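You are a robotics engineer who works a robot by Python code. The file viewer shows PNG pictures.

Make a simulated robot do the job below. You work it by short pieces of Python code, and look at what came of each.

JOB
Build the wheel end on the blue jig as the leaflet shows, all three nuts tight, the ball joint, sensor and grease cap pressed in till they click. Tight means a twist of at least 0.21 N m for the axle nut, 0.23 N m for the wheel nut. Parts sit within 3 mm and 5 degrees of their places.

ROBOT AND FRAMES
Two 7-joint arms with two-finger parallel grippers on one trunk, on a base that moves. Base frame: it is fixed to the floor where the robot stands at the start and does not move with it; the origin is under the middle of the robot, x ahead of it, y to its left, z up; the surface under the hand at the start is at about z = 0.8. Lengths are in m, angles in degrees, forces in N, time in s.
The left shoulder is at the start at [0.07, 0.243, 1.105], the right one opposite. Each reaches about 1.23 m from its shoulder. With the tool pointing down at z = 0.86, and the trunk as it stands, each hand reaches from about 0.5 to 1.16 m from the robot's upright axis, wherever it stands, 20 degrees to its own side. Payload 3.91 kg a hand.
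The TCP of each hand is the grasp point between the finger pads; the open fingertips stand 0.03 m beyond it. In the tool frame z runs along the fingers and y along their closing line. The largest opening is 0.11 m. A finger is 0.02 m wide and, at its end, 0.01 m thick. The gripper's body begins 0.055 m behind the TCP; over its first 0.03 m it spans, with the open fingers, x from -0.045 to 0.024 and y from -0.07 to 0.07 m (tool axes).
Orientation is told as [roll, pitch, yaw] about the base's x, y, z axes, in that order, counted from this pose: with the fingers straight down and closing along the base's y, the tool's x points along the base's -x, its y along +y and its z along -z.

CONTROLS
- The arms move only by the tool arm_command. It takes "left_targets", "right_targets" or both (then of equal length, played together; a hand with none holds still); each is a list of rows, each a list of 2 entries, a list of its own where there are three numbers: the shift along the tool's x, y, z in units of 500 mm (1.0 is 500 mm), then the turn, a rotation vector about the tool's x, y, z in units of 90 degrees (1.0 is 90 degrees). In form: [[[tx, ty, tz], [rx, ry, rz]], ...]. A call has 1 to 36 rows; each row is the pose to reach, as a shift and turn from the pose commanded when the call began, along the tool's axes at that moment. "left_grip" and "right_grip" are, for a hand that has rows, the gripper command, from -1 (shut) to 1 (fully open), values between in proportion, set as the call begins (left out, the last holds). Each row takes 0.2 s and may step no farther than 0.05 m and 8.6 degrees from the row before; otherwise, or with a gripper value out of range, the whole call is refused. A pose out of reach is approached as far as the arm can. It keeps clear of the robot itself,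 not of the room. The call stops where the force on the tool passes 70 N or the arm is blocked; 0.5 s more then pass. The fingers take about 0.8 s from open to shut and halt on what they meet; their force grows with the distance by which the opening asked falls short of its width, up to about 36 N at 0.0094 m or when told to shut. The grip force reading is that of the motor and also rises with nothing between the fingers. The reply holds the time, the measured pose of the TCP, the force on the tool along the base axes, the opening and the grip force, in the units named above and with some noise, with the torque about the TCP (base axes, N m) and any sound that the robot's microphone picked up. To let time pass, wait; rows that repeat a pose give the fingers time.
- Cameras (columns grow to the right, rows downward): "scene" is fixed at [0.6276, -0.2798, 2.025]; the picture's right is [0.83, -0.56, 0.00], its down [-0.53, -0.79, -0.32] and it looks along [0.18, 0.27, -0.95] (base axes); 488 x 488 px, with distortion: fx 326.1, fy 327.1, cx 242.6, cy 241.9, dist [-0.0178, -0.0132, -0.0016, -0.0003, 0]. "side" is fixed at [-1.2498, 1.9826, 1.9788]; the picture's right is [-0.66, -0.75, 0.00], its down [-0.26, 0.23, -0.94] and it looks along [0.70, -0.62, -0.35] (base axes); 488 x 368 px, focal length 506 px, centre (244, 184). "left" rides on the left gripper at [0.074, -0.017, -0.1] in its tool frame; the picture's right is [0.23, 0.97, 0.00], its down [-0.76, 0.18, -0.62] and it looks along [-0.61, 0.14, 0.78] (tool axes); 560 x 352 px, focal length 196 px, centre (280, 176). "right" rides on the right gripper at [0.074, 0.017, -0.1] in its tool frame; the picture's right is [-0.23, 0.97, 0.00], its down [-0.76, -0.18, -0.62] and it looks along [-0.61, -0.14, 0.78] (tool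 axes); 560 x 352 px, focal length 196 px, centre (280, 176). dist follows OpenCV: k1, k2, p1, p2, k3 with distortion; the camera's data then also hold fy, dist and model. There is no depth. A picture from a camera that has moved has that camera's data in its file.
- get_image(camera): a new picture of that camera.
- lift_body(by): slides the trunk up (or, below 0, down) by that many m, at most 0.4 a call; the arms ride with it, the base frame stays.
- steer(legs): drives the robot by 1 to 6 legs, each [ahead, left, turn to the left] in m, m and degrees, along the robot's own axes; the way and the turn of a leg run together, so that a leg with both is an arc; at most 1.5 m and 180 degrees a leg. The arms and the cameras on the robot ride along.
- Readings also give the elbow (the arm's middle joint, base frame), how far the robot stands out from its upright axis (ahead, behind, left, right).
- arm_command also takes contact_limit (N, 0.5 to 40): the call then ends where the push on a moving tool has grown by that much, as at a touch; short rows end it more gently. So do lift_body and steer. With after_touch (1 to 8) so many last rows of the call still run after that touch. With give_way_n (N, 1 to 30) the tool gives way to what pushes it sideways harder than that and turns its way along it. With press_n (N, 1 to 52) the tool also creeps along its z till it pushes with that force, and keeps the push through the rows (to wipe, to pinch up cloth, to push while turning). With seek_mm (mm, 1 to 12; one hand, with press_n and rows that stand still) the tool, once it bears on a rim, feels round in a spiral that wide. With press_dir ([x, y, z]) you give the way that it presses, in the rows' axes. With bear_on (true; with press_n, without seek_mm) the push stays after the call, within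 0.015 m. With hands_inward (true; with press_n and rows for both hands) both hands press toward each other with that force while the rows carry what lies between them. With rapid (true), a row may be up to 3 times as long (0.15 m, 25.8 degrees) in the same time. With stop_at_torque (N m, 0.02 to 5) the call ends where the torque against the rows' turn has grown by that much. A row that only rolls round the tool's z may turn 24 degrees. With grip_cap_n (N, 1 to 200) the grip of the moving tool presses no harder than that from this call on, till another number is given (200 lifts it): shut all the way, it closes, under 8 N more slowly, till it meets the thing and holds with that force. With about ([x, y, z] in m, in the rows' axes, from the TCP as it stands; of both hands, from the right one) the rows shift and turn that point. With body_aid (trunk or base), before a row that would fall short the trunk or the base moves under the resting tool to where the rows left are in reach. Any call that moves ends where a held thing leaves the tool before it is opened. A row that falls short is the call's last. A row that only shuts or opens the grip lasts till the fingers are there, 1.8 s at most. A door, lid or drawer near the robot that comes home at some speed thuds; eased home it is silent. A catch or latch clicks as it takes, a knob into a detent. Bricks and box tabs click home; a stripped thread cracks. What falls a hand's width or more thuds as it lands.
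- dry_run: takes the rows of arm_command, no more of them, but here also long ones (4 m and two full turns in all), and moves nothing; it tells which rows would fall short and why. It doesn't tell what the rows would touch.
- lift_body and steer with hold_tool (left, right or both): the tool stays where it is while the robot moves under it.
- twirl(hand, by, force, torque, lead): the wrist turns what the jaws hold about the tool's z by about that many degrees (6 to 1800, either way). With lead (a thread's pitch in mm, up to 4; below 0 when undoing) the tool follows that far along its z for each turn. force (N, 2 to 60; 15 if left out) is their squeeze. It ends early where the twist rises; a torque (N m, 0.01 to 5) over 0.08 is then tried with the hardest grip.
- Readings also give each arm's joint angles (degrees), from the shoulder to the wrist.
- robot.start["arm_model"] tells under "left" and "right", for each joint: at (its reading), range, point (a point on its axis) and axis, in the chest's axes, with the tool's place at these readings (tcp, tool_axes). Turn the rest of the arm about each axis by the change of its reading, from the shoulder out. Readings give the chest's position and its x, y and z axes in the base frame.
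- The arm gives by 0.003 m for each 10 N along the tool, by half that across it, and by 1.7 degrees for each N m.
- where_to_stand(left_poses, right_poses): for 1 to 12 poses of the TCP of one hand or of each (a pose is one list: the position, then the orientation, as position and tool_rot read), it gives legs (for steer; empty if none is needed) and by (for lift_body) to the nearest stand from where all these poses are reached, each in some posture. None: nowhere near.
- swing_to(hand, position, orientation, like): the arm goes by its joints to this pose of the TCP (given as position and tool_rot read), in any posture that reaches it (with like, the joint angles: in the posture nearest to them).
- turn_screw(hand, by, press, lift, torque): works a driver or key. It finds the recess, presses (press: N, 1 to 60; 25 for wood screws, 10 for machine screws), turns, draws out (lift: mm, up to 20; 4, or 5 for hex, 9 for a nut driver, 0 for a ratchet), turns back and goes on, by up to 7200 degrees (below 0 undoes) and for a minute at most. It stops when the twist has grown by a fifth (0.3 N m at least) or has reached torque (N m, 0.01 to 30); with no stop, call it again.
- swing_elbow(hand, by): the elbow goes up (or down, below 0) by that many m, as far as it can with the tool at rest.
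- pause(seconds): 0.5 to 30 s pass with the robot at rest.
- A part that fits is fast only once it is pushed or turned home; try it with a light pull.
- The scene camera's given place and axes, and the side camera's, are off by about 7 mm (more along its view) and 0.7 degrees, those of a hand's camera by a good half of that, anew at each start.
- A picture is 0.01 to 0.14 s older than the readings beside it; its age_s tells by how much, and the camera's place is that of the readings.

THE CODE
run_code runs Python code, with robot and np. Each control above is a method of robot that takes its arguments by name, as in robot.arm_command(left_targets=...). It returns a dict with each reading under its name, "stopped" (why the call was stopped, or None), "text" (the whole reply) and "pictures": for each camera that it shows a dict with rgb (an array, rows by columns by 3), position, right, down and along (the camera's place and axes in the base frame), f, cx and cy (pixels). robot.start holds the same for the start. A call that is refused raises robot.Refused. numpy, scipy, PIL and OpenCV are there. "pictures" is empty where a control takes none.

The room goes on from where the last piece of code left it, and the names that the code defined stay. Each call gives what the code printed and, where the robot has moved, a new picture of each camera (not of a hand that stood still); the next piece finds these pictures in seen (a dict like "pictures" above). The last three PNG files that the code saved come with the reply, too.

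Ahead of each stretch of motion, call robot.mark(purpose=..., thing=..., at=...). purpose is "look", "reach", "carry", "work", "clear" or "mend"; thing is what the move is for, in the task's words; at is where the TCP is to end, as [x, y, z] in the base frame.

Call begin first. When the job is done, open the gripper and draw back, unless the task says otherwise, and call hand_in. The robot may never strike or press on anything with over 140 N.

Request:
begin()

```text
The code runs in /workdir/runs/start0.
clock: 0.0
left_position: [0.725, 0.4281, 1.1183]
left_tool_rot: [0.0, 0.1, 0.0]
left_ft_force: [0.2, 0.0, -0.2]
left_ft_torque: [-0.02, 0.0, 0.0]
left_finger_gap: 0.1098
left_finger_force: 0.1
left_joint angles: [84.9, 61.5, -59.8, 103.7, 93.6, -115.3, 42.3]
left_elbow: [0.3567, 0.7041, 1.0989]
right_position: [0.7169, -0.1796, 1.1539]
right_tool_rot: [-0.1, 0.2, 0.0]
right_ft_force: [-0.2, -0.1, 0.6]
right_ft_torque: [0.02, 0.01, 0.03]
right_finger_gap: 0.11
right_finger_force: 0.0
right_joint angles: [91.2, 41.8, -63.9, 106.3, -81.4, 115.3, -113.4]
right_elbow: [0.494, -0.5791, 1.1279]
trunk travel left (down, up): [-0.55, 0.39]
robot x, y, heading: [-0.001, -0.0014, 0.2]
stands out: [0.792, 0.27, 0.799, 0.671]
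chest position: [0.0111, 0.0014, 1.1035]
chest axes: [[1.0, 0.0, -0.0095], [0.0, 1.0, -0.0015], [0.0095, 0.0015, 1.0]]
at 0 s; pictures: scene, right, left, side
```

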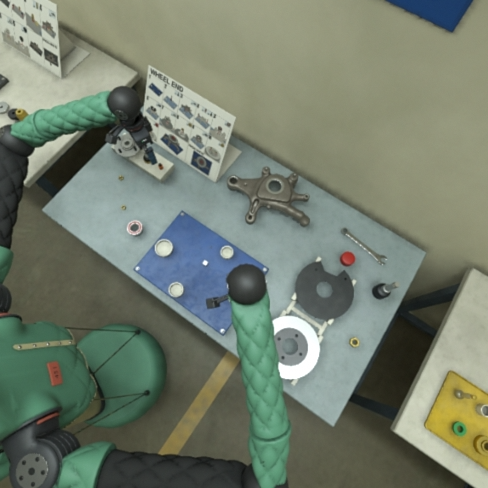

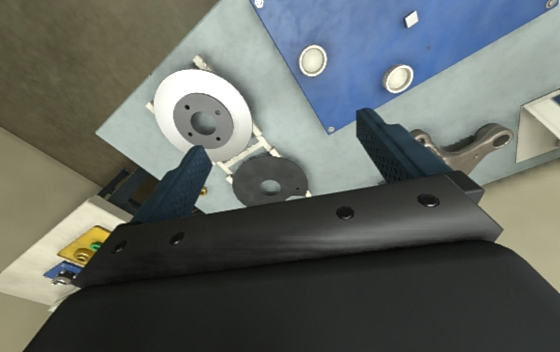

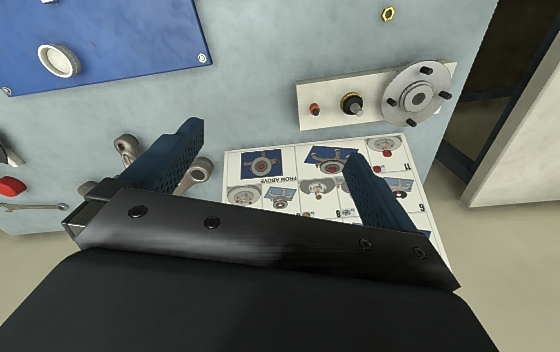

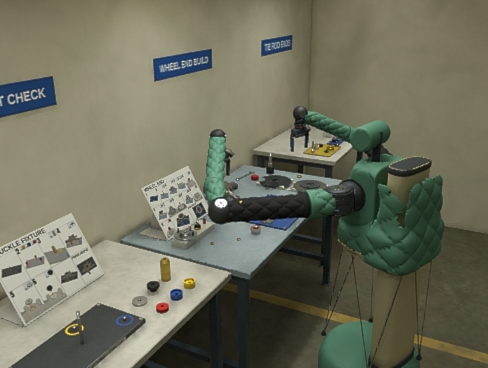

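```python
import numpy as np, cv2, os
from PIL import Image
print(robot.start.keys())
for k,v in robot.start.items():
    if k not in('pictures','text'): print(k,v)
P=robot.start['pictures']
for c in P:
    print(c,{k:(v if k!='rgb' else v.shape) for k,v in P[c].items()})
def crop(p,box,s,name):
    im=Image.fromarray(p['rgb'] if isinstance(p,dict) else p).crop(box)
    im=im.resize((int(im.width*s),int(im.height*s)),Image.LANCZOS); im.save(name)
crop(P['scene'],(30,50,440,440),3,'a.png')
crop(P['scene'],(135,55,250,190),8,'b.png')
crop(P['left'],(210,40,480,260),5,'c.png')
print(os.listdir('.'))
```

```text
dict_keys(['stopped', 'text', 'clock', 'left_position', 'left_tool_rot', 'left_ft_force', 'left_ft_torque', 'left_finger_gap', 'left_finger_force', 'left_joint angles', 'left_elbow', 'right_position', 'right_tool_rot', 'right_ft_force', 'right_ft_torque', 'right_finger_gap', 'right_finger_force', 'right_joint angles', 'right_elbow', 'trunk travel left (down, up)', 'robot x, y, heading', 'stands out', 'chest position', 'chest axes', 'pictures', 'arm_model'])
stopped None
clock 0.0
left_position [0.725, 0.4281, 1.1183]
left_tool_rot [0.0, 0.1, 0.0]
left_ft_force [0.2, 0.0, -0.2]
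left_ft_torque [-0.02, 0.0, 0.0]
left_finger_gap 0.1098
left_finger_force 0.1
left_joint angles [84.9, 61.5, -59.8, 103.7, 93.6, -115.3, 42.3]
left_elbow [0.3567, 0.7041, 1.0989]
right_position [0.7169, -0.1796, 1.1539]
right_tool_rot [-0.1, 0.2, 0.0]
right_ft_force [-0.2, -0.1, 0.6]
right_ft_torque [0.02, 0.01, 0.03]
right_finger_gap 0.11
right_finger_force 0.0
right_joint angles [91.2, 41.8, -63.9, 106.3, -81.4, 115.3, -113.4]
right_elbow [0.494, -0.5791, 1.1279]
trunk travel left (down, up) [-0.55, 0.39]
robot x, y, heading [-0.001, -0.0014, 0.2]
stands out [0.792, 0.27, 0.799, 0.671]
chest position [0.0111, 0.0014, 1.1035]
chest axes [[1.0, 0.0, -0.0095], [0.0, 1.0, -0.0015], [0.0095, 0.0015, 1.0]]
arm_model {'left': {'at': [84.95, 61.52, -59.75, 103.72, 93.56, -115.31, 42.3], 'range': [[-66.0, 170.0], [-23.0, 147.0], [-147.0, 147.0], [2.0, 144.0], [-164.0, 164.0], [-115.0, 115.0], [-172.0, 172.0]], 'point': [[0.0595, 0.1543, 0.0015], [0.0595, 0.2409, 0.0017], [0.1367, 0.3835, -0.0042], [0.3462, 0.701, -0.0015], [0.4759, 0.6317, 0.071], [0.7003, 0.4249, 0.2197], [0.7013, 0.425, 0.1647]], 'axis': [[0.0, -1.0, -0.0015], [0.0786, -0.0014, 0.9969], [-0.4754, -0.8791, 0.0362], [0.3735, -0.2389, -0.8963], [-0.6611, 0.6093, -0.4379], [-0.6727, -0.7398, -0.0138], [-0.0179, -0.0024, 0.9998]], 'slides': [False, False, False, False, False, False, False], 'tcp': [0.7037, 0.4253, 0.0297], 'tool_axes': [[-0.9998, -0.0001, -0.0179], [-0.0002, 1.0, 0.0024], [0.0179, 0.0024, -0.9998]]}, 'right': {'at': [91.23, 41.84, -63.87, 106.34, -81.39, 115.3, -113.4], 'range': [[-66.0, 170.0], [-23.0, 147.0], [-147.0, 147.0], [2.0, 144.0], [-164.0, 164.0], [-115.0, 115.0], [-172.0, 172.0]], 'point': [[0.0595, -0.1575, 0.0011], [0.0595, -0.2441, 0.001], [0.1803, -0.3523, 0.0045], [0.484, -0.5801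, 0.03], [0.5728, -0.4644, 0.105], [0.6923, -0.1831, 0.2526], [0.6932, -0.183, 0.1977]], 'axis': [[0.0, -1.0, -0.0015], [0.0309, 0.0015, -0.9995], [0.7447, -0.6671, 0.0221], [-0.3214, -0.3294, 0.8878], [0.3519, 0.8289, 0.4349], [-0.9173, 0.3978, -0.016], [0.018, 0.0014, -0.9998]], 'slides': [False, False, False, False, False, False, False], 'tcp': [0.6957, -0.1828, 0.0627], 'tool_axes': [[-0.9998, 0.0008, -0.018], [0.0007, 1.0, 0.0014], [0.018, 0.0014, -0.9998]]}}
scene {'position': array([ 0.6276, -0.2798,  2.025 ]), 'right': array([ 0.8315, -0.5555,  0.    ]), 'down': array([-0.5262, -0.7876, -0.3207]), 'along': array([ 0.1781,  0.2666, -0.9472]), 'f': 326.1, 'cx': 242.6, 'cy': 241.9, 'fy': 327.1, 'dist': array([-0.0178, -0.0132, -0.0016, -0.0003,  0.    ]), 'model': 'radial', 'age_s': 0.1, 'rgb': (488, 488, 3)}
right {'position': array([ 0.6443, -0.1614,  1.2522]), 'right': array([ 0.228 ,  0.9737, -0.0024]), 'down': array([ 0.7618, -0.1769,  0.6232]), 'along': array([ 0.6064, -0.1439, -0.7821]), 'f': 196.2, 'cx': 280.0, 'cy': 176.0, 'age_s': 0.112, 'rgb': (352, 560, 3)}
left {'position': array([0.653 , 0.4113, 1.219 ]), 'right': array([-2.271e-01,  9.738e-01, -1.000e-04]), 'down': array([0.7629, 0.1781, 0.6214]), 'along': array([ 0.6053,  0.141 , -0.7835]), 'f': 196.2, 'cx': 280.0, 'cy': 176.0, 'age_s': 0.088, 'rgb': (352, 560, 3)}
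side {'position': array([-1.2498,  1.9826,  1.9788]), 'right': array([-0.6623, -0.7493,  0.    ]), 'down': array([-0.2626,  0.2321, -0.9366]), 'along': array([ 0.7017, -0.6203, -0.3505]), 'f': 505.5, 'cx': 244.0, 'cy': 184.0, 'age_s': 0.114, 'rgb': (368, 488, 3)}
['now.json', '.link', '.new', 'a.png', '.mark', 'c.png', '.shown', 'printed.txt', 'pics', 'b.png']
at 0 s; pictures: a.png, b.png, c.png
```

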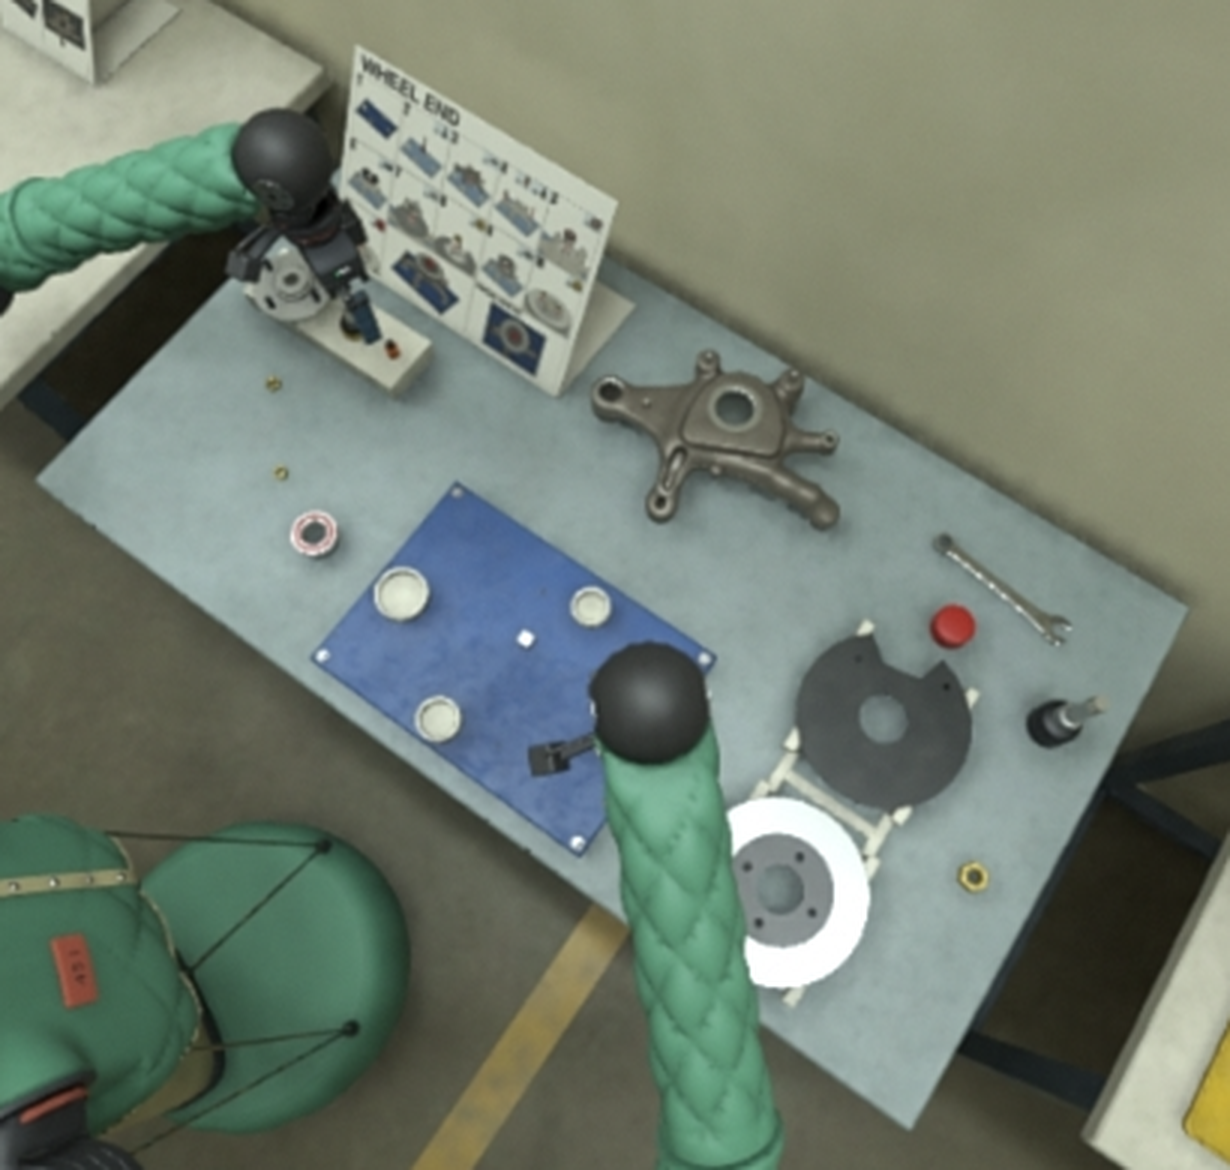

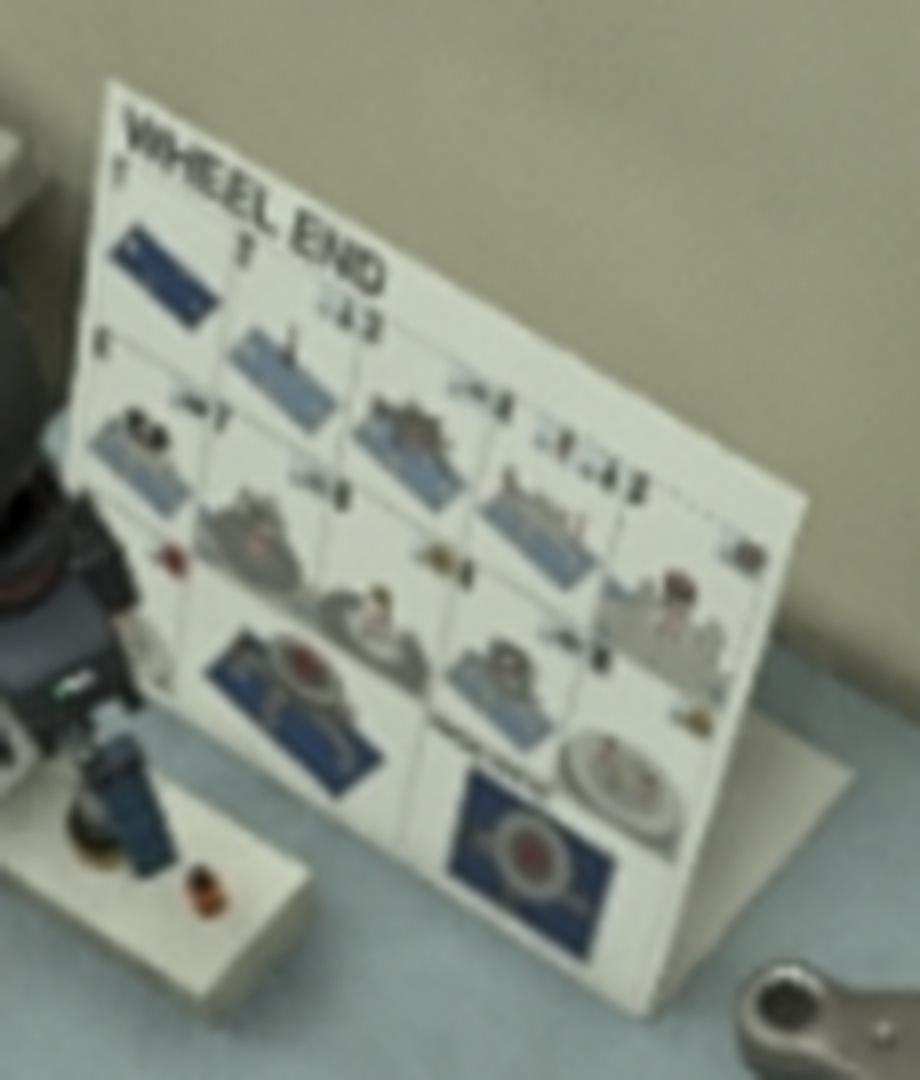

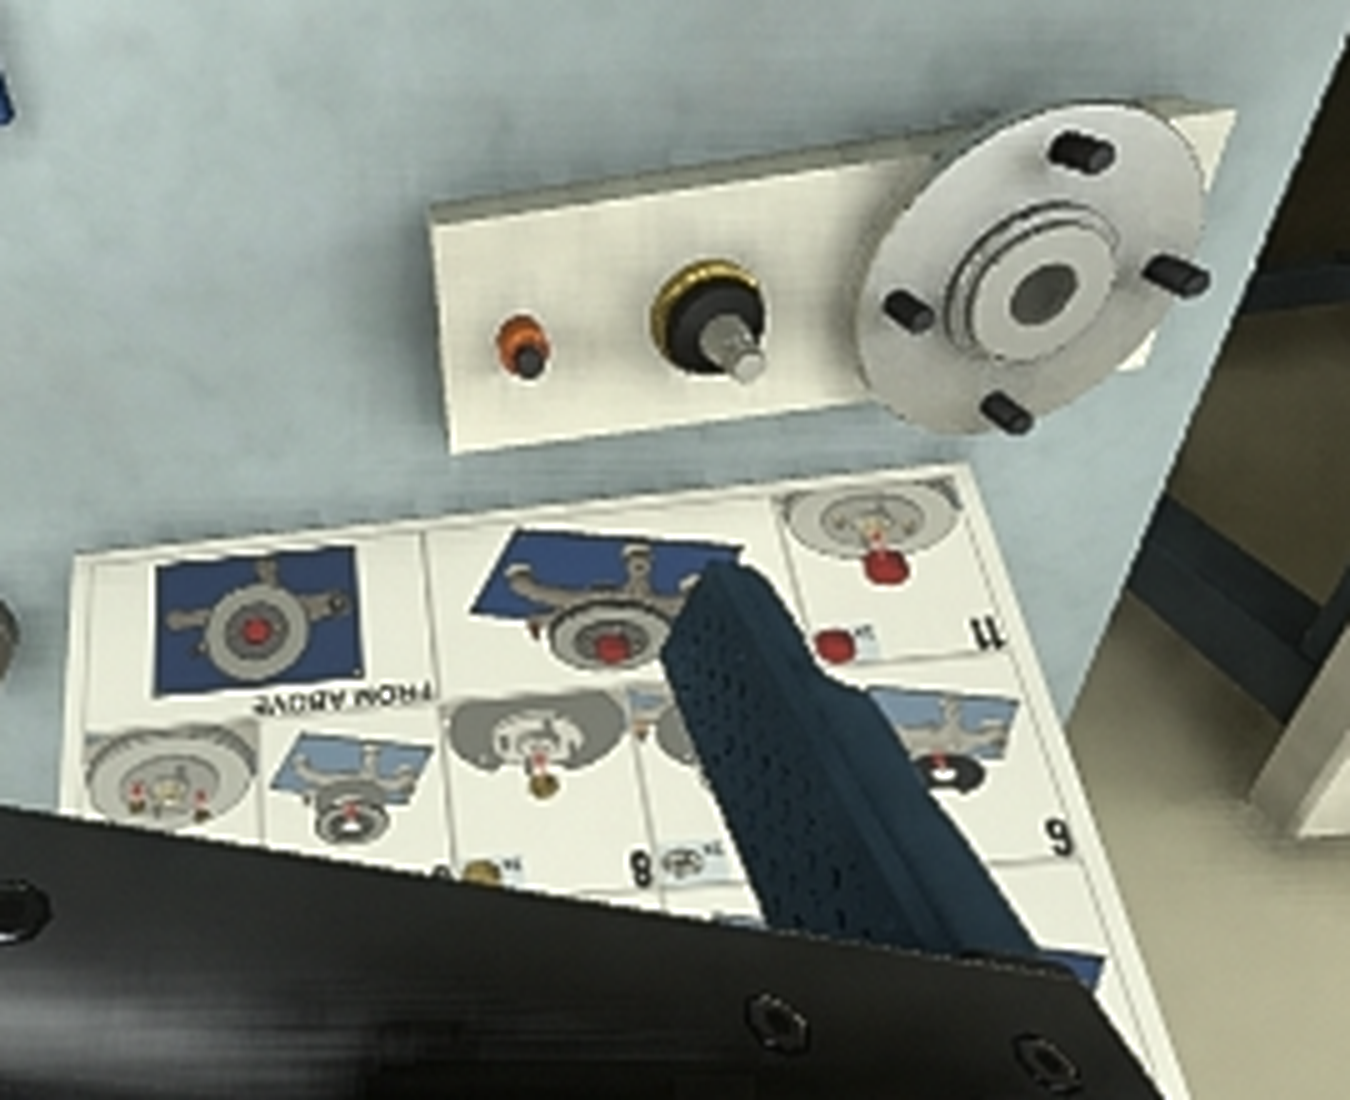

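```python
from scipy.spatial.transform import Rotation as Rot, Slerp
from scipy.optimize import least_squares
np.set_printoptions(precision=4,suppress=True,linewidth=160)
def camR(p): return np.stack([p['right'],p['down'],p['along']],1)
def K_(p): return np.array([[p['f'],0,p['cx']],[0,p.get('fy',p['f']),p['cy']],[0,0,1.]])
def ray(p,uv):
    uv=np.array(uv,float).reshape(-1,1,2)
    n=cv2.undistortPoints(uv,K_(p),np.array(p.get('dist',np.zeros(5)),float)).reshape(-1,2)
    d=np.c_[n,np.ones(len(n))]@camR(p).T
    return d/np.linalg.norm(d,axis=1,keepdims=True)
def onz(p,uv,z):
    d=ray(p,uv); o=np.array(p['position']); t=(z-o[2])/d[:,2]
    r=o+d*t[:,None]; return r[0] if len(r)==1 else r
def proj(p,X):
    X=np.array(X,float).reshape(-1,3)
    c=(X-p['position'])@camR(p)
    uv,_=cv2.projectPoints(c,np.zeros(3),np.zeros(3),K_(p),np.array(p.get('dist',np.zeros(5)),float))
    return uv.reshape(-1,2)
def tri(obs):
    A=np.zeros((3,3));b=np.zeros(3)
    for p,uv in obs:
        d=ray(p,uv)[0];M=np.eye(3)-np.outer(d,d);A+=M;b+=M@p['position']
    X=np.linalg.solve(A,b)
    return X,[ (proj(p,X)[0]-uv).round(1) for p,uv in obs]
def snap(c,n=4):
    ps=[robot.get_image(camera=c) for i in range(n)]
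    ps=[q['pictures'][c] for q in ps]
    p=dict(ps[-1]); p['rgb']=np.mean([q['rgb'] for q in ps],0).round().astype(np.uint8)
    for k in ('position','right','down','along'): p[k]=np.mean([q[k] for q in ps],0)
    return p
def zoom(p,box,s,name,grid=10,pts=None):
    im=p['rgb'] if isinstance(p,dict) else p
    x0,y0,x1,y1=box
    M=np.array([[s,0,-s*x0],[0,s,-s*y0]],float)
    o=cv2.warpAffine(im,M,(int((x1-x0)*s),int((y1-y0)*s)),flags=cv2.INTER_CUBIC)
    if grid:
        for x in range(int(np.ceil(x0/grid)*grid),int(x1),grid):
            X=int((x-x0)*s); cv2.line(o,(X,0),(X,8),(255,255,0),1); cv2.putText(o,str(x),(X+2,20),0,0.4,(255,255,0),1)
        for y in range(int(np.ceil(y0/grid)*grid),int(y1),grid):
            Y=int((y-y0)*s); cv2.line(o,(0,Y),(8,Y),(255,255,0),1); cv2.putText(o,str(y),(10,Y+4),0,0.4,(255,255,0),1)
    if pts is not None:
        for u,v in np.array(pts).reshape(-1,2):
            cv2.circle(o,(int(round((u-x0)*s)),int(round((v-y0)*s))),1,(255,0,255),-1)
    if name: Image.fromarray(o).save(name)
    return o
def ortho(p,z,xr,yr,res,name=None,step=0.05):
    # top view: picture up = +x, picture left = +y
    xs=np.arange(xr[1],xr[0],-res); ys=np.arange(yr[1],yr[0],-res)
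    Y,X=np.meshgrid(ys,xs)
    W=np.stack([X,Y,np.full_like(X,z)],-1).reshape(-1,3)
    c=(W-p['position'])@camR(p); x=c[:,0]/c[:,2]; y=c[:,1]/c[:,2]
    k1,k2,p1,p2,k3=p.get('dist',np.zeros(5)); r2=x*x+y*y; q=1+k1*r2+k2*r2*r2
    xd=x*q+2*p1*x*y+p2*(r2+2*x*x); yd=y*q+p1*(r2+2*y*y)+2*p2*x*y
    u=(xd*p['f']+p['cx']); v=(yd*p.get('fy',p['f'])+p['cy']); u[c[:,2]<=0]=-10
    o=cv2.remap(p['rgb'],u.reshape(X.shape).astype(np.float32),v.reshape(X.shape).astype(np.float32),cv2.INTER_CUBIC)
    if step:
        for x in np.arange(np.ceil(xr[0]/step)*step,xr[1],step):
            r=int(round((xr[1]-x)/res)); cv2.line(o,(0,r),(10,r),(255,255,0),1); cv2.putText(o,'%.3f'%x,(12,r+4),0,0.4,(255,255,0),1)
        for y in np.arange(np.ceil(yr[0]/step)*step,yr[1],step):
            r=int(round((yr[1]-y)/res)); cv2.line(o,(r,0),(r,10),(255,255,0),1); cv2.putText(o,'%.3f'%y,(r-18,22),0,0.4,(255,255,0),1)
    if name: Image.fromarray(o).save(name)
    return o
r=robot.get_image(camera='scene'); print(r.keys())
V={}
V['S0']=snap('scene',8);V['L0']=snap('left');V['R0']=snap('right');V['D0']=snap('side',8)
ortho(V['S0'],0.8,(0.35,1.2),(-0.7,0.75),0.001,'a.png')
zoom(V['D0'],(120,130,340,290),6,'b.png')
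zoom(V['R0'],(90,0,560,230),3,'c.png',20)
```

```text
dict_keys(['stopped', 'text', 'taken', 'pictures'])
at 0 s; pictures: a.png, b.png, c.png
```

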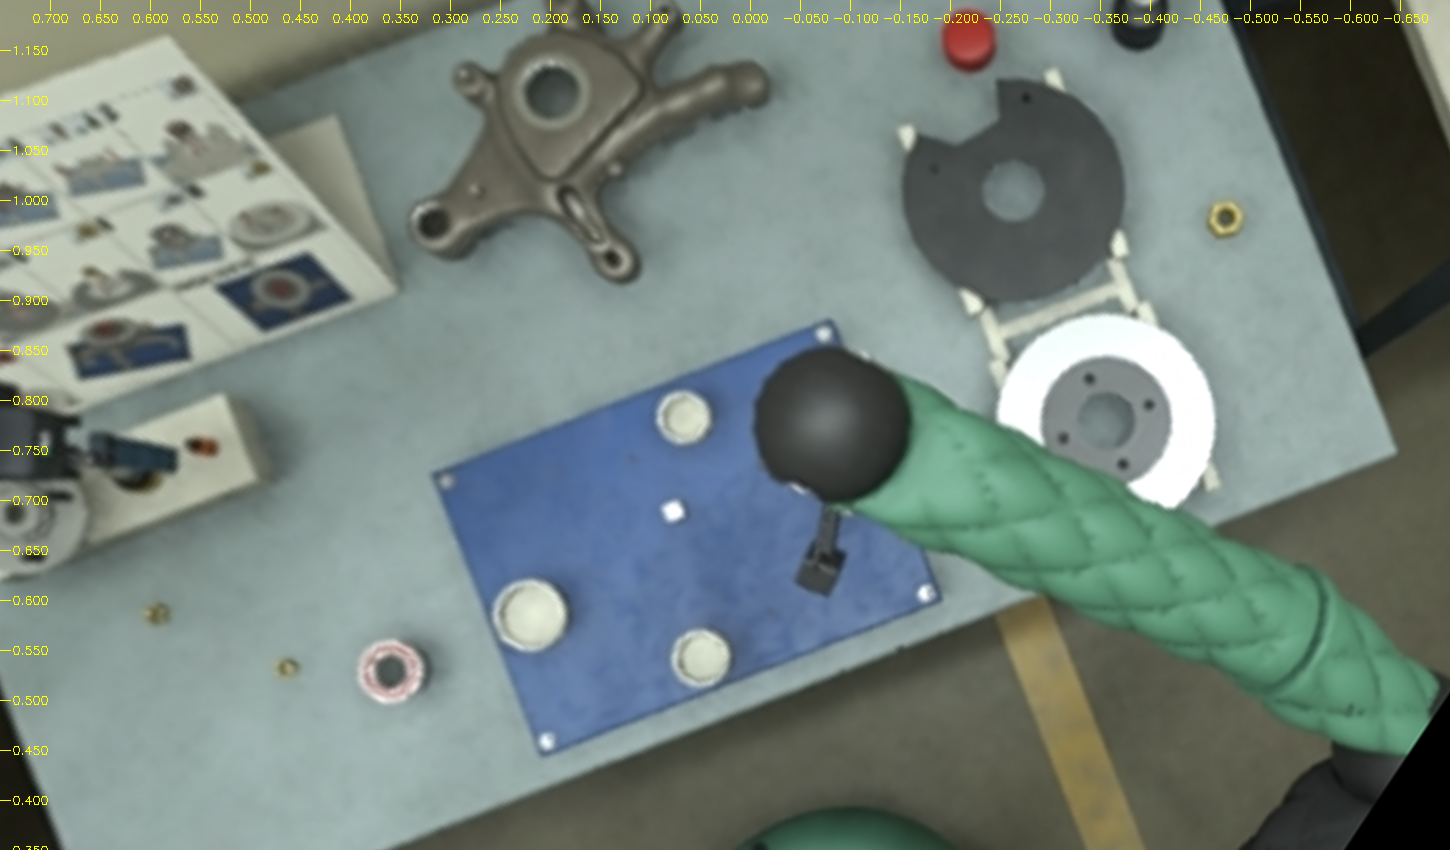

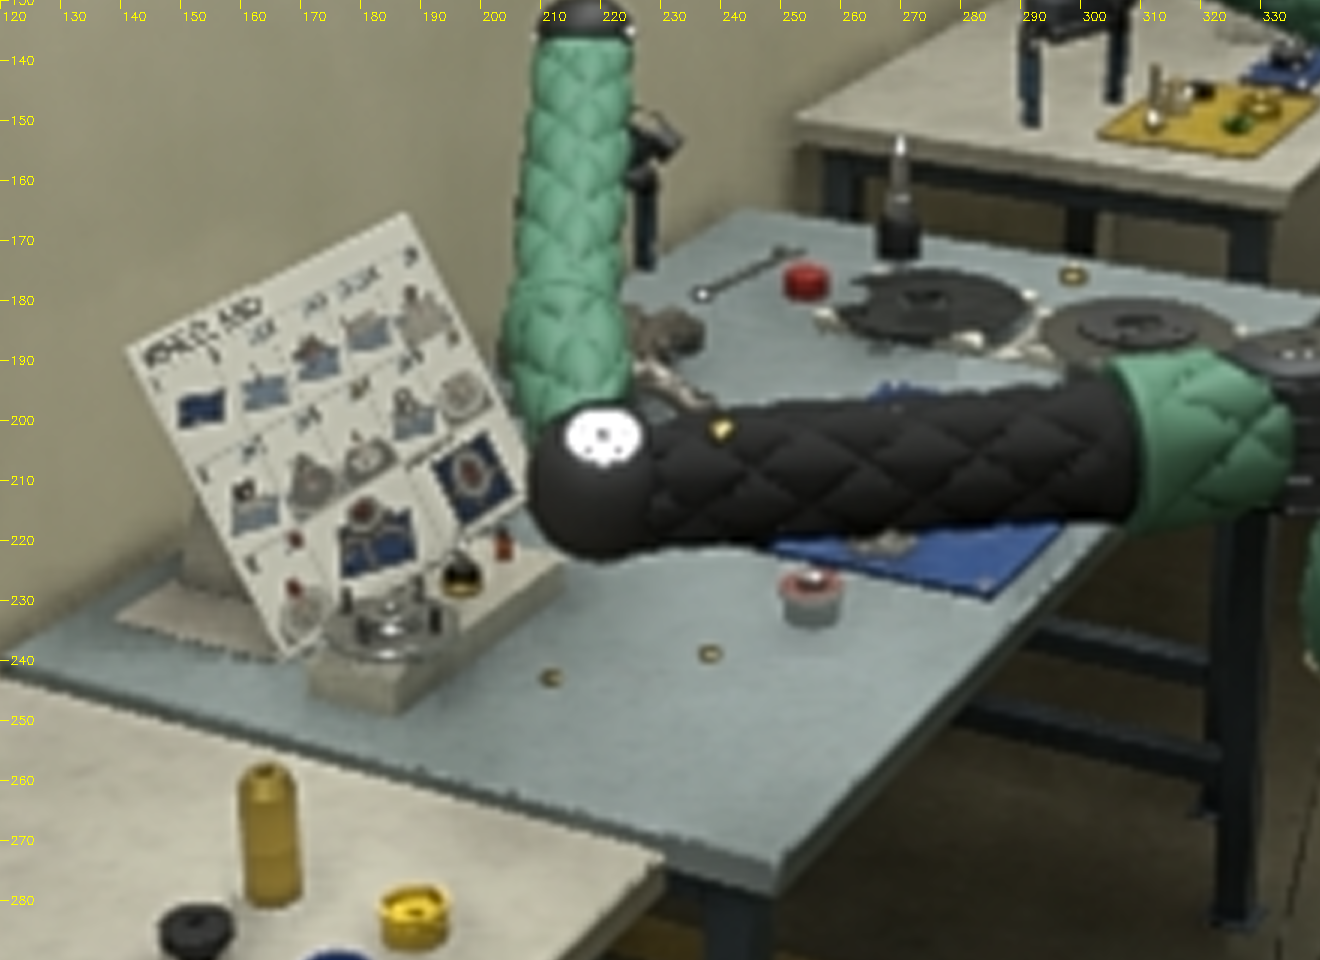

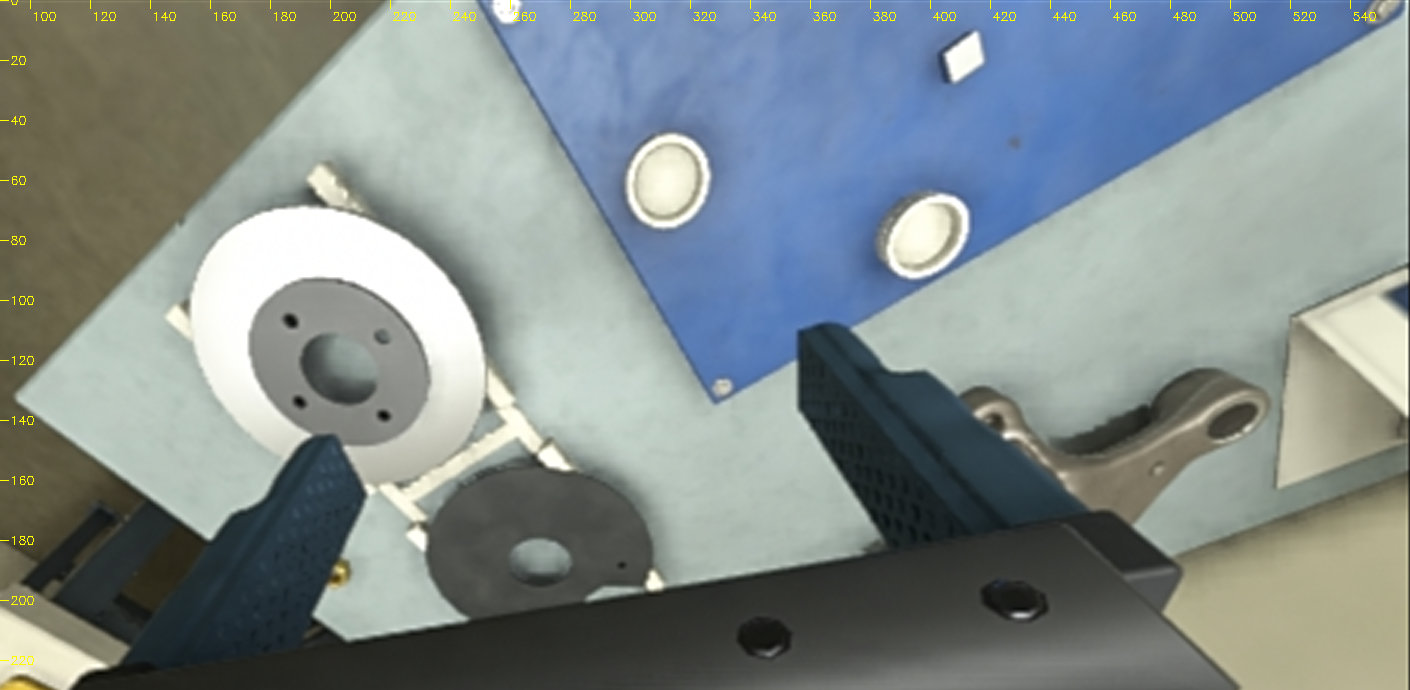

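```python
S=V['S0'];D=V['D0'];L=V['L0'];R_=V['R0']
lf={}
lf['TL']=tri([(S,(135+112/8-.5,55+80/8-.5)),(D,(120+125/6,130+349/6))])
lf['TR']=tri([(S,(135+806/8-.5,55+497/8-.5)),(D,(120+404/6,130+212/6))])
lf['BR']=tri([(S,(135+648/8-.5,55+1018/8-.5)),(L,(210+75/5-.5,40+552/5-.5)),(R_,(90+1293/3,316/3))])
lf['BL']=tri([(D,(120+283/6,130+657/6)),(L,(210+968/5-.5,40+463/5-.5))])
for k in lf: print(k,lf[k])
print('jig far right corner',tri([(S,(30+716/3-.5,50+659/3-.5)),(R_,(90+716/3,403/3))]))
print('table corner',tri([(S,(30+912/3-.5,50+1130/3-.5)),(R_,(90+15/3,398/3))]))
print('table corner L',tri([(S,(30+37/3-.5,50+481/3-.5)),(D,(120+778/6,130+865/6))]))
print('axle tip',tri([(S,(30+1103/3-.5,50+706/3-.5)),(D,(120+901/6,130+137/6))]))
print('bearing',tri([(S,(30+314/3-.5,50+533/3-.5)),(D,(120+812/6,130+580/6))]))
ortho(V['S0'],0.8,(0.85,1.4),(-0.6,0.45),0.00075,'a.png')
zoom(V['L0'],(0,0,560,260),2.6,'b.png',20)
```

```text
TL (array([0.9033, 0.7859, 1.0595]), [array([-0.1,  1.5]), array([-0.7, -0.7])])
TR (array([1.0457, 0.3954, 1.0603]), [array([-0.3,  1.5]), array([-0.7, -0.5])])
BR (array([0.9143, 0.3384, 0.8102]), [array([2. , 0.7]), array([ 0.9, -2.2]), array([ 5.3, -0.3])])
BL (array([0.7794, 0.7285, 0.7977]), [array([-1.3, -0.9]), array([-1.3, -3.4])])
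jig far right corner (array([ 0.8692, -0.0949,  0.843 ]), [array([0.8, 1.4]), array([ 2.7, -0.2])])
table corner (array([ 0.7481, -0.6409,  0.8223]), [array([ 0.2, -0.2]), array([-0.3, -0.3])])
table corner L (array([0.2384, 0.6408, 0.7944]), [array([-0.5,  1.5]), array([-1.3, -0.4])])
axle tip (array([ 1.1728, -0.3954,  0.9453]), [array([-0.5,  1.9]), array([-0.8, -0.3])])
bearing (array([0.5278, 0.3381, 0.834 ]), [array([-0.4,  1.3]), array([-0.9, -0.3])])
at 0 s; pictures: a.png, b.png
```

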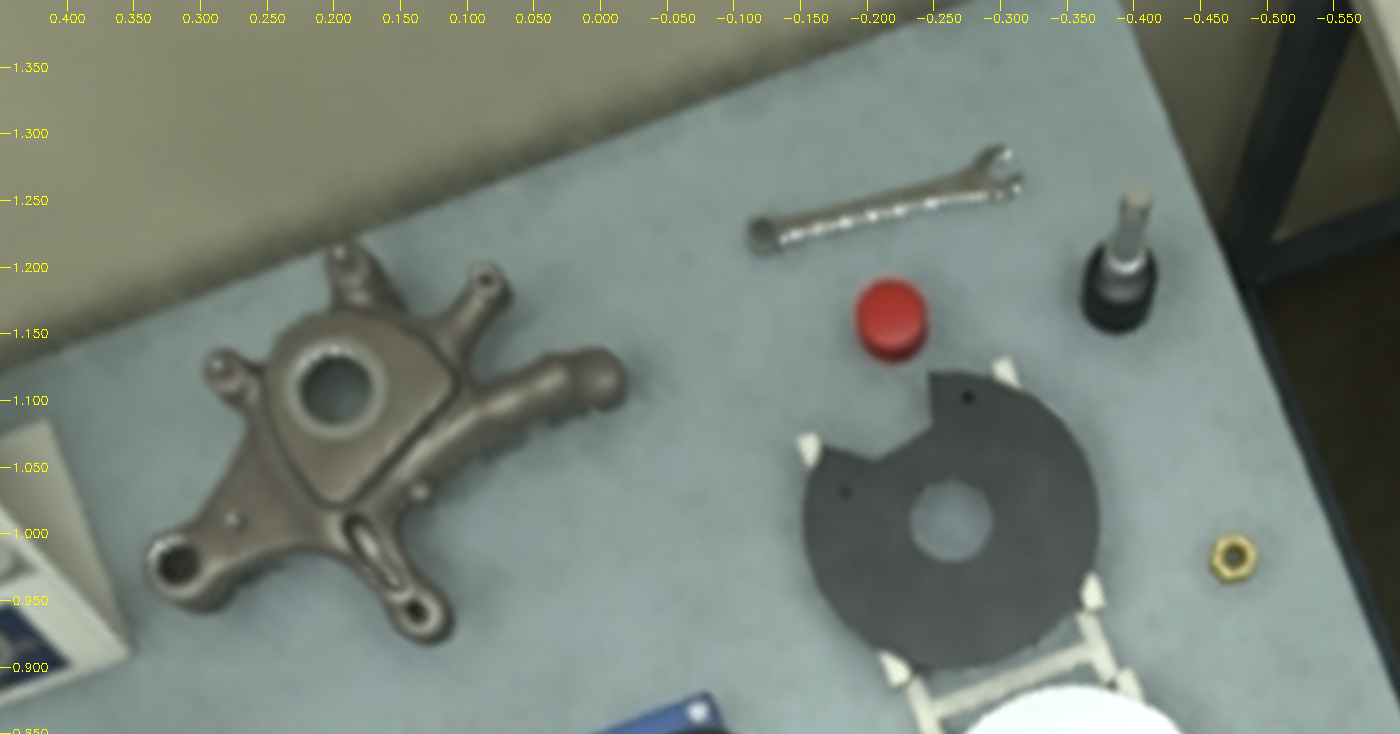

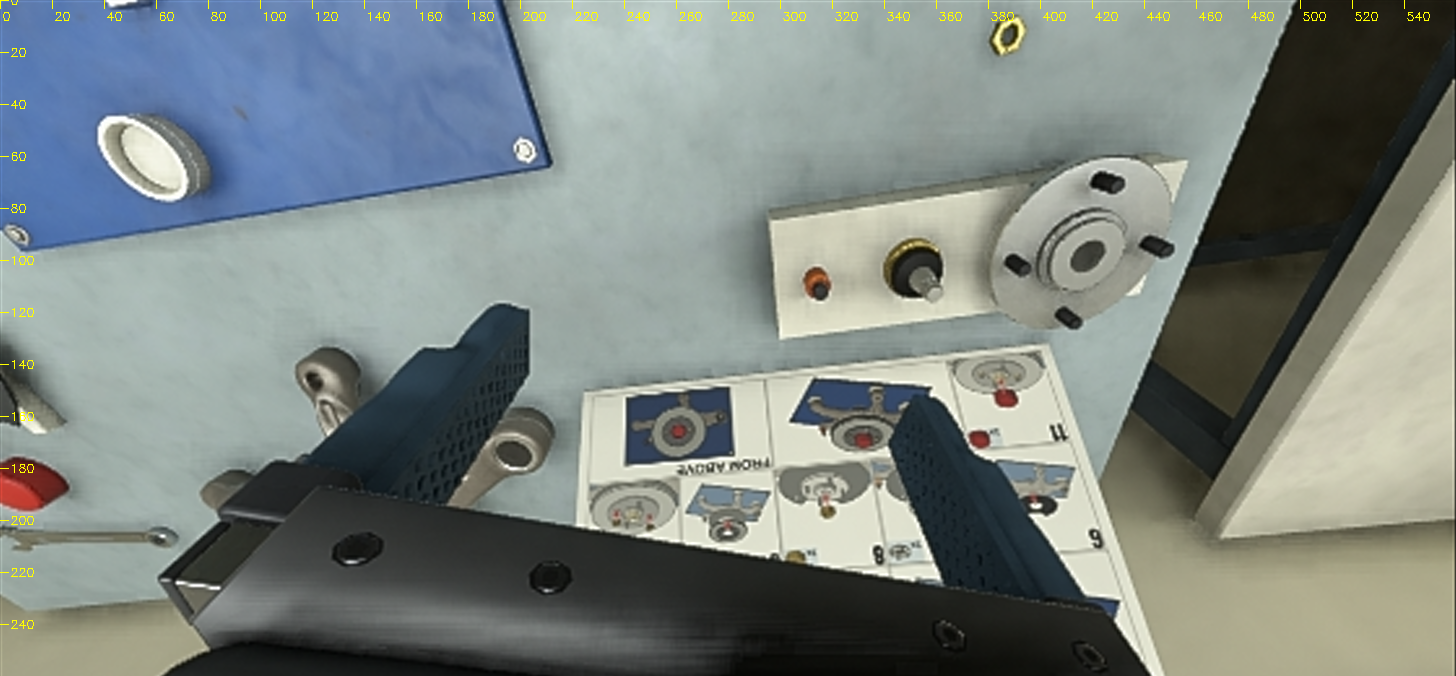

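```python
R0=np.diag([-1.,1,-1])
def rpy2R(r): return Rot.from_euler('xyz',r,degrees=True).as_matrix()@R0
def R2rpy(R): return Rot.from_matrix(R@R0.T).as_euler('xyz',degrees=True)
ST=dict(robot.start)
def pose(h,r=None):
    r=r or ST
    return np.array(r[h+'_position']),rpy2R(r[h+'_tool_rot'])
# nominal hand camera mounts from the start data
MT={}
for h in('left','right'):
    p,R=pose(h); c=robot.start['pictures'][h]
    MT[h]=(R.T@(c['position']-p),R.T@camR(c)); print(h,MT[h])
def vcam(h,p,R):
    t,Rc=MT[h]; W=R@Rc
    return dict(position=p+R@t,right=W[:,0],down=W[:,1],along=W[:,2],f=196.2,cx=280.,cy=176.)
TL,TR,BR,BL=[lf[k][0] for k in('TL','TR','BR','BL')]
BR=BR.copy();BR[2]=0.803
def lp(a,b): return (TL*(1-a)+TR*a)*(1-b)+(BL*(1-a)+BR*a)*b
def show(p,R):
    c=vcam('left',p,R); o=L['rgb'].copy()
    for a in np.linspace(0,1,6):
        u=proj(c,[lp(a,0),lp(a,1)]).astype(int); cv2.line(o,tuple(u[0]),tuple(u[1]),(255,0,0),1)
    for b in (0,0.12,0.4,0.68,1):
        u=proj(c,[lp(0,b),lp(1,b)]).astype(int); cv2.line(o,tuple(u[0]),tuple(u[1]),(255,0,0),1)
    return o
ims=[]
for p,rpy in [((0.78,0.50,1.08),(0,-40,20)),((0.80,0.51,1.06),(0,-50,20)),((0.78,0.50,1.05),(0,-55,20)),((0.82,0.52,1.08),(0,-40,10))]:
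    R=rpy2R(rpy);p=np.array(p);ims.append(show(p,R))
    n=np.cross(TR-TL,BL-TL);n/=np.linalg.norm(n)
    print(p,rpy,R[:,2],(p+0.03*R[:,2]-TL)@n)
Image.fromarray(np.vstack([np.hstack(ims[:2]),np.hstack(ims[2:])])).save('a.png')
def row(p0,Ra,p,R):
    return [list(map(float,Ra.T@(np.array(p)-p0)/0.5)),list(map(float,Rot.from_matrix(Ra.T@R).as_rotvec(degrees=True)/90))]
def dry(h,poses):
    p0,Ra=pose(h)
    r=robot.dry_run(**{h+'_targets':[row(p0,Ra,p,R) for p,R in poses]})
    return r['text']
print(dry('left',[((0.80,0.51,1.06),rpy2R((0,-50,20)))]))
print(dry('right',[((1.15,-0.385,1.0),rpy2R((0,0,0))),((1.15,-0.385,0.9),rpy2R((0,0,0)))]))
print(dry('right',[((1.15,-0.22,0.95),rpy2R((0,0,0))),((1.15,-0.22,0.83),rpy2R((0,0,0)))]))
print(dry('left',[((1.07,0.17,1.0),rpy2R((0,0,0))),((1.07,0.17,0.84),rpy2R((0,0,0)))]))
print(onz(S,(30+408/3,50+950/3),0.25))
```

```text
left (array([ 0.0722, -0.0168, -0.1006]), array([[ 0.2271, -0.7618, -0.6067],
       [ 0.9738,  0.1781,  0.141 ],
       [ 0.0005, -0.6227,  0.7824]]))
right (array([ 0.0729,  0.018 , -0.0981]), array([[-0.228 , -0.7596, -0.6091],
       [ 0.9737, -0.178 , -0.1425],
       [-0.0001, -0.6255,  0.7802]]))
[0.78 0.5  1.08] (0, -40, 20) [ 0.604   0.2198 -0.766 ] -0.17124861786306386
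[0.8  0.51 1.06] (0, -50, 20) [ 0.7198  0.262  -0.6428] -0.14073930930625206
[0.78 0.5  1.05] (0, -55, 20) [ 0.7698  0.2802 -0.5736] -0.15537993459243343
[0.82 0.52 1.08] (0, -40, 10) [ 0.633   0.1116 -0.766 ] -0.13208937825663428
every row is in reach
right hand would fall short: row 1, 2 (row 1: joint 7 at its end (1 is at the shoulder); short by 0.071 m and 0.0 degrees; no clear posture reaches the last pose from here; it does with the base 0.2 m ahead and 0.0 to the left; with body_aid the robot looks for a place from which the rows are in reach)
right hand would fall short: row 1, 2 (row 1: joint 7 at its end (1 is at the shoulder); short by 0.043 m and 0.0 degrees; no clear posture reaches the last pose from here; it does with the base 0.2 m ahead and 0.0 to the left; with body_aid the robot looks for a place from which the rows are in reach)
every row is in reach
[ 0.2625 -0.1214  0.25  ]
at 0 s; pictures: scene, side, a.png
```

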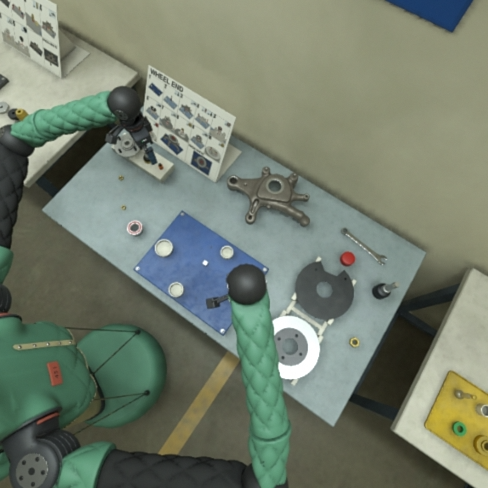

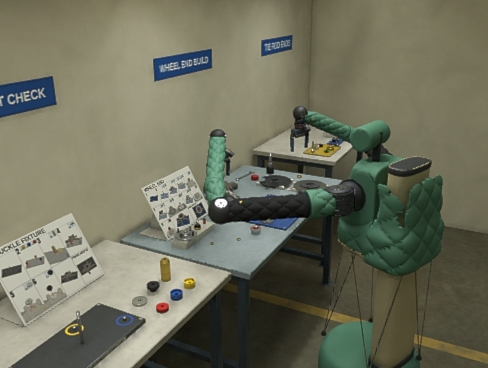

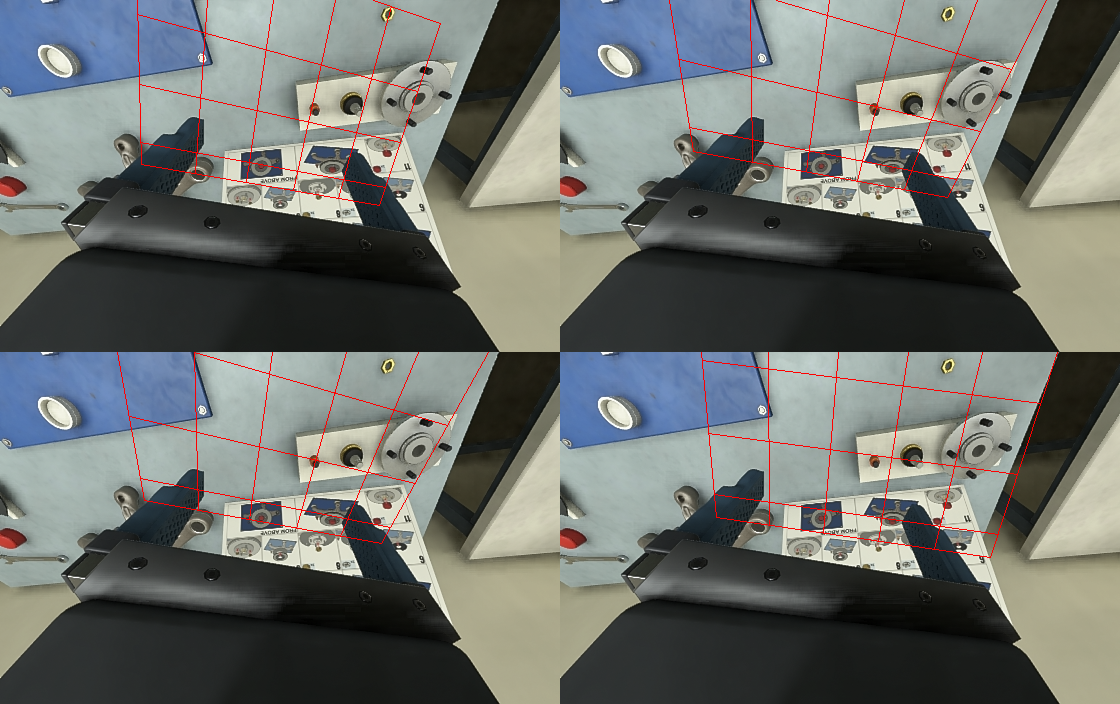

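```python
def campose(h,n=8):
    ps=[robot.get_image(camera=h)['pictures'][h] for i in range(n)]
    return np.array([q['position'] for q in ps]),np.array([camR(q) for q in ps])
for h in ('left','right'):
    a,b=campose(h,6); print(h,a.mean(0),a.std(0),b.std(0).max())
CMD={h:pose(h) for h in('left','right')}
def path(p0,Ra,wps,v=0.04,w=7.0,blend=0.04,minrows=2):
    # wps: list of (p,R); rounded corners, eased ends
    Ps=[np.array(p0,float)]+[np.array(p,float) for p,R in wps]; Rs=[Ra]+[R for p,R in wps]
    seg=[max(np.linalg.norm(Ps[i+1]-Ps[i])/v,Rot.from_matrix(Rs[i].T@Rs[i+1]).magnitude()*180/np.pi/w,1e-3) for i in range(len(Ps)-1)]
    T=np.r_[0,np.cumsum(seg)]; sl=Slerp(T,Rot.from_matrix(np.array(Rs)))
    def lin(t): return np.array([np.interp(t,T,[q[k] for q in Ps]) for k in range(3)])
    def P(t):
        for i in range(1,len(Ps)-1):
            b=min(blend/v,seg[i-1]/2,seg[i]/2)
            if b>0 and abs(t-T[i])<b:
                s=(t-T[i]+b)/(2*b); return (1-s)**2*lin(T[i]-b)+2*s*(1-s)*Ps[i]+s*s*lin(T[i]+b)
        return lin(t)
    n=max(minrows,int(np.ceil(T[-1]))+(1 if T[-1]>1 else 0))
    wt=np.ones(n)
    if n>=3: wt[0]=0.6;wt[-1]=0.4
    ts=np.minimum(np.cumsum(wt)/wt.sum()*T[-1],T[-1])
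    return [(P(t),sl(t).as_matrix()) for t in ts]
def brief(r,hs=('left','right')):
    s='t=%.1f stopped=%s'%(r['clock'],r['stopped'])
    for h in hs:
        s+='\n %s p=%s rpy=%s F=%s T=%s gap=%s gf=%s\n   q=%s elbow=%s'%(h,r[h+'_position'],r[h+'_tool_rot'],r[h+'_ft_force'],r[h+'_ft_torque'],r[h+'_finger_gap'],r[h+'_finger_force'],r[h+'_joint angles'],r[h+'_elbow'])
    ex=[l for l in r['text'].split('\n') if not l.startswith(('left_','right_','clock','trunk travel','robot x','stands out','chest '))]
    return s+'\n '+' | '.join(ex)
LOG=[]
def play(tr,grip={},quiet=False,**kw):
    global ST
    n=max(len(t) for t in tr.values()); a={}
    for h,t in tr.items():
        t=list(t)+[t[-1]]*(n-len(t)); p0,Ra=CMD[h]
        a[h+'_targets']=[row(p0,Ra,p,R) for p,R in t]
        if h in grip: a[h+'_grip']=float(grip[h])
    r=robot.arm_command(**a,**kw); ST=r; LOG.append(r)
    for h,t in tr.items():
        if r['stopped'] or 'press_n' in kw or 'give_way_n' in kw: CMD[h]=pose(h)
        else: CMD[h]=(np.array(t[-1][0],float),t[-1][1])
    if not quiet:
        print(brief(r,tr.keys()))
        for h in tr:
            p,R=pose(h); print('   meas-cmd',h,((p-CMD[h][0])*1000).round(1),Rot.from_matrix(R@CMD[h][1].T).as_rotvec(degrees=True).round(2))
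    return r
def W(p,rpy): return (np.array(p,float),rpy2R(rpy))
def mk(h,wps,**k): return path(*CMD[h],wps,**k)
def G(gap): return gap/0.11*2-1
robot.mark(purpose='look',thing='leaflet',at=[0.82,0.525,1.07])
r=play({'left':mk('left',[W((0.82,0.525,1.07),(0,-43,12))])})
print(r['text'])
V['L1']=snap('left',6)
def leaf(p,name,corners=None,Wd=1500,Hh=1060):
    src=np.float32(corners if corners is not None else proj(p,[TL,TR,BR,BL]))
    H=cv2.getPerspectiveTransform(src,np.float32([[20,20],[Wd-20,20],[Wd-20,Hh-20],[20,Hh-20]]))
    o=cv2.warpPerspective(p['rgb'],H,(Wd,Hh),flags=cv2.INTER_CUBIC); Image.fromarray(o).save(name); return o
leaf(V['L1'],'a.png')
```

```text
left [0.653  0.4113 1.219 ] [0. 0. 0.] 1.1102230246251565e-16
right [ 0.6443 -0.1614  1.2522] [0. 0. 0.] 1.1102230246251565e-16
t=2.6 stopped=None
 left p=[0.8189, 0.5251, 1.0715] rpy=[0.1, -43.1, 11.6] F=[0.1, 0.4, -0.1] T=[-0.01, 0.01, -0.01] gap=0.1098 gf=0.1
   q=[78.1, 71.7, -63.0, 108.1, 59.6, -75.8, 47.0] elbow=[0.271, 0.7466, 1.082]
 left joints allow a turn about the tool's z of: [220.0, -130.0]
   meas-cmd left [-1.1  0.1  1.5] [ 0.09 -0.08 -0.33]
clock: 2.6
left_position: [0.8189, 0.5251, 1.0715]
left_tool_rot: [0.1, -43.1, 11.6]
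left_ft_force: [0.1, 0.4, -0.1]
left_ft_torque: [-0.01, 0.01, -0.01]
left_finger_gap: 0.1098
left_finger_force: 0.1
left_joint angles: [78.1, 71.7, -63.0, 108.1, 59.6, -75.8, 47.0]
left_elbow: [0.271, 0.7466, 1.082]
right_position: [0.7167, -0.1795, 1.1536]
right_tool_rot: [-0.2, 0.2, 0.0]
right_ft_force: [0.2, -0.2, 0.0]
right_ft_torque: [0.03, 0.01, -0.01]
right_finger_gap: 0.11
right_finger_force: 0.1
right_joint angles: [91.3, 41.8, -63.9, 106.2, -81.3, 115.4, -113.5]
right_elbow: [0.493, -0.5796, 1.1273]
left joints allow a turn about the tool's z of: [220.0, -130.0]
trunk travel left (down, up): [-0.55, 0.39]
robot x, y, heading: [-0.001, -0.0014, 0.2]
stands out: [0.859, 0.27, 0.837, 0.671]
chest position: [0.0097, 0.0025, 1.1035]
chest axes: [[1.0, 0.0001, -0.009], [-0.0001, 1.0, -0.0019], [0.009, 0.0019, 1.0]]
at 3 s; pictures: scene, left, side, a.png
```

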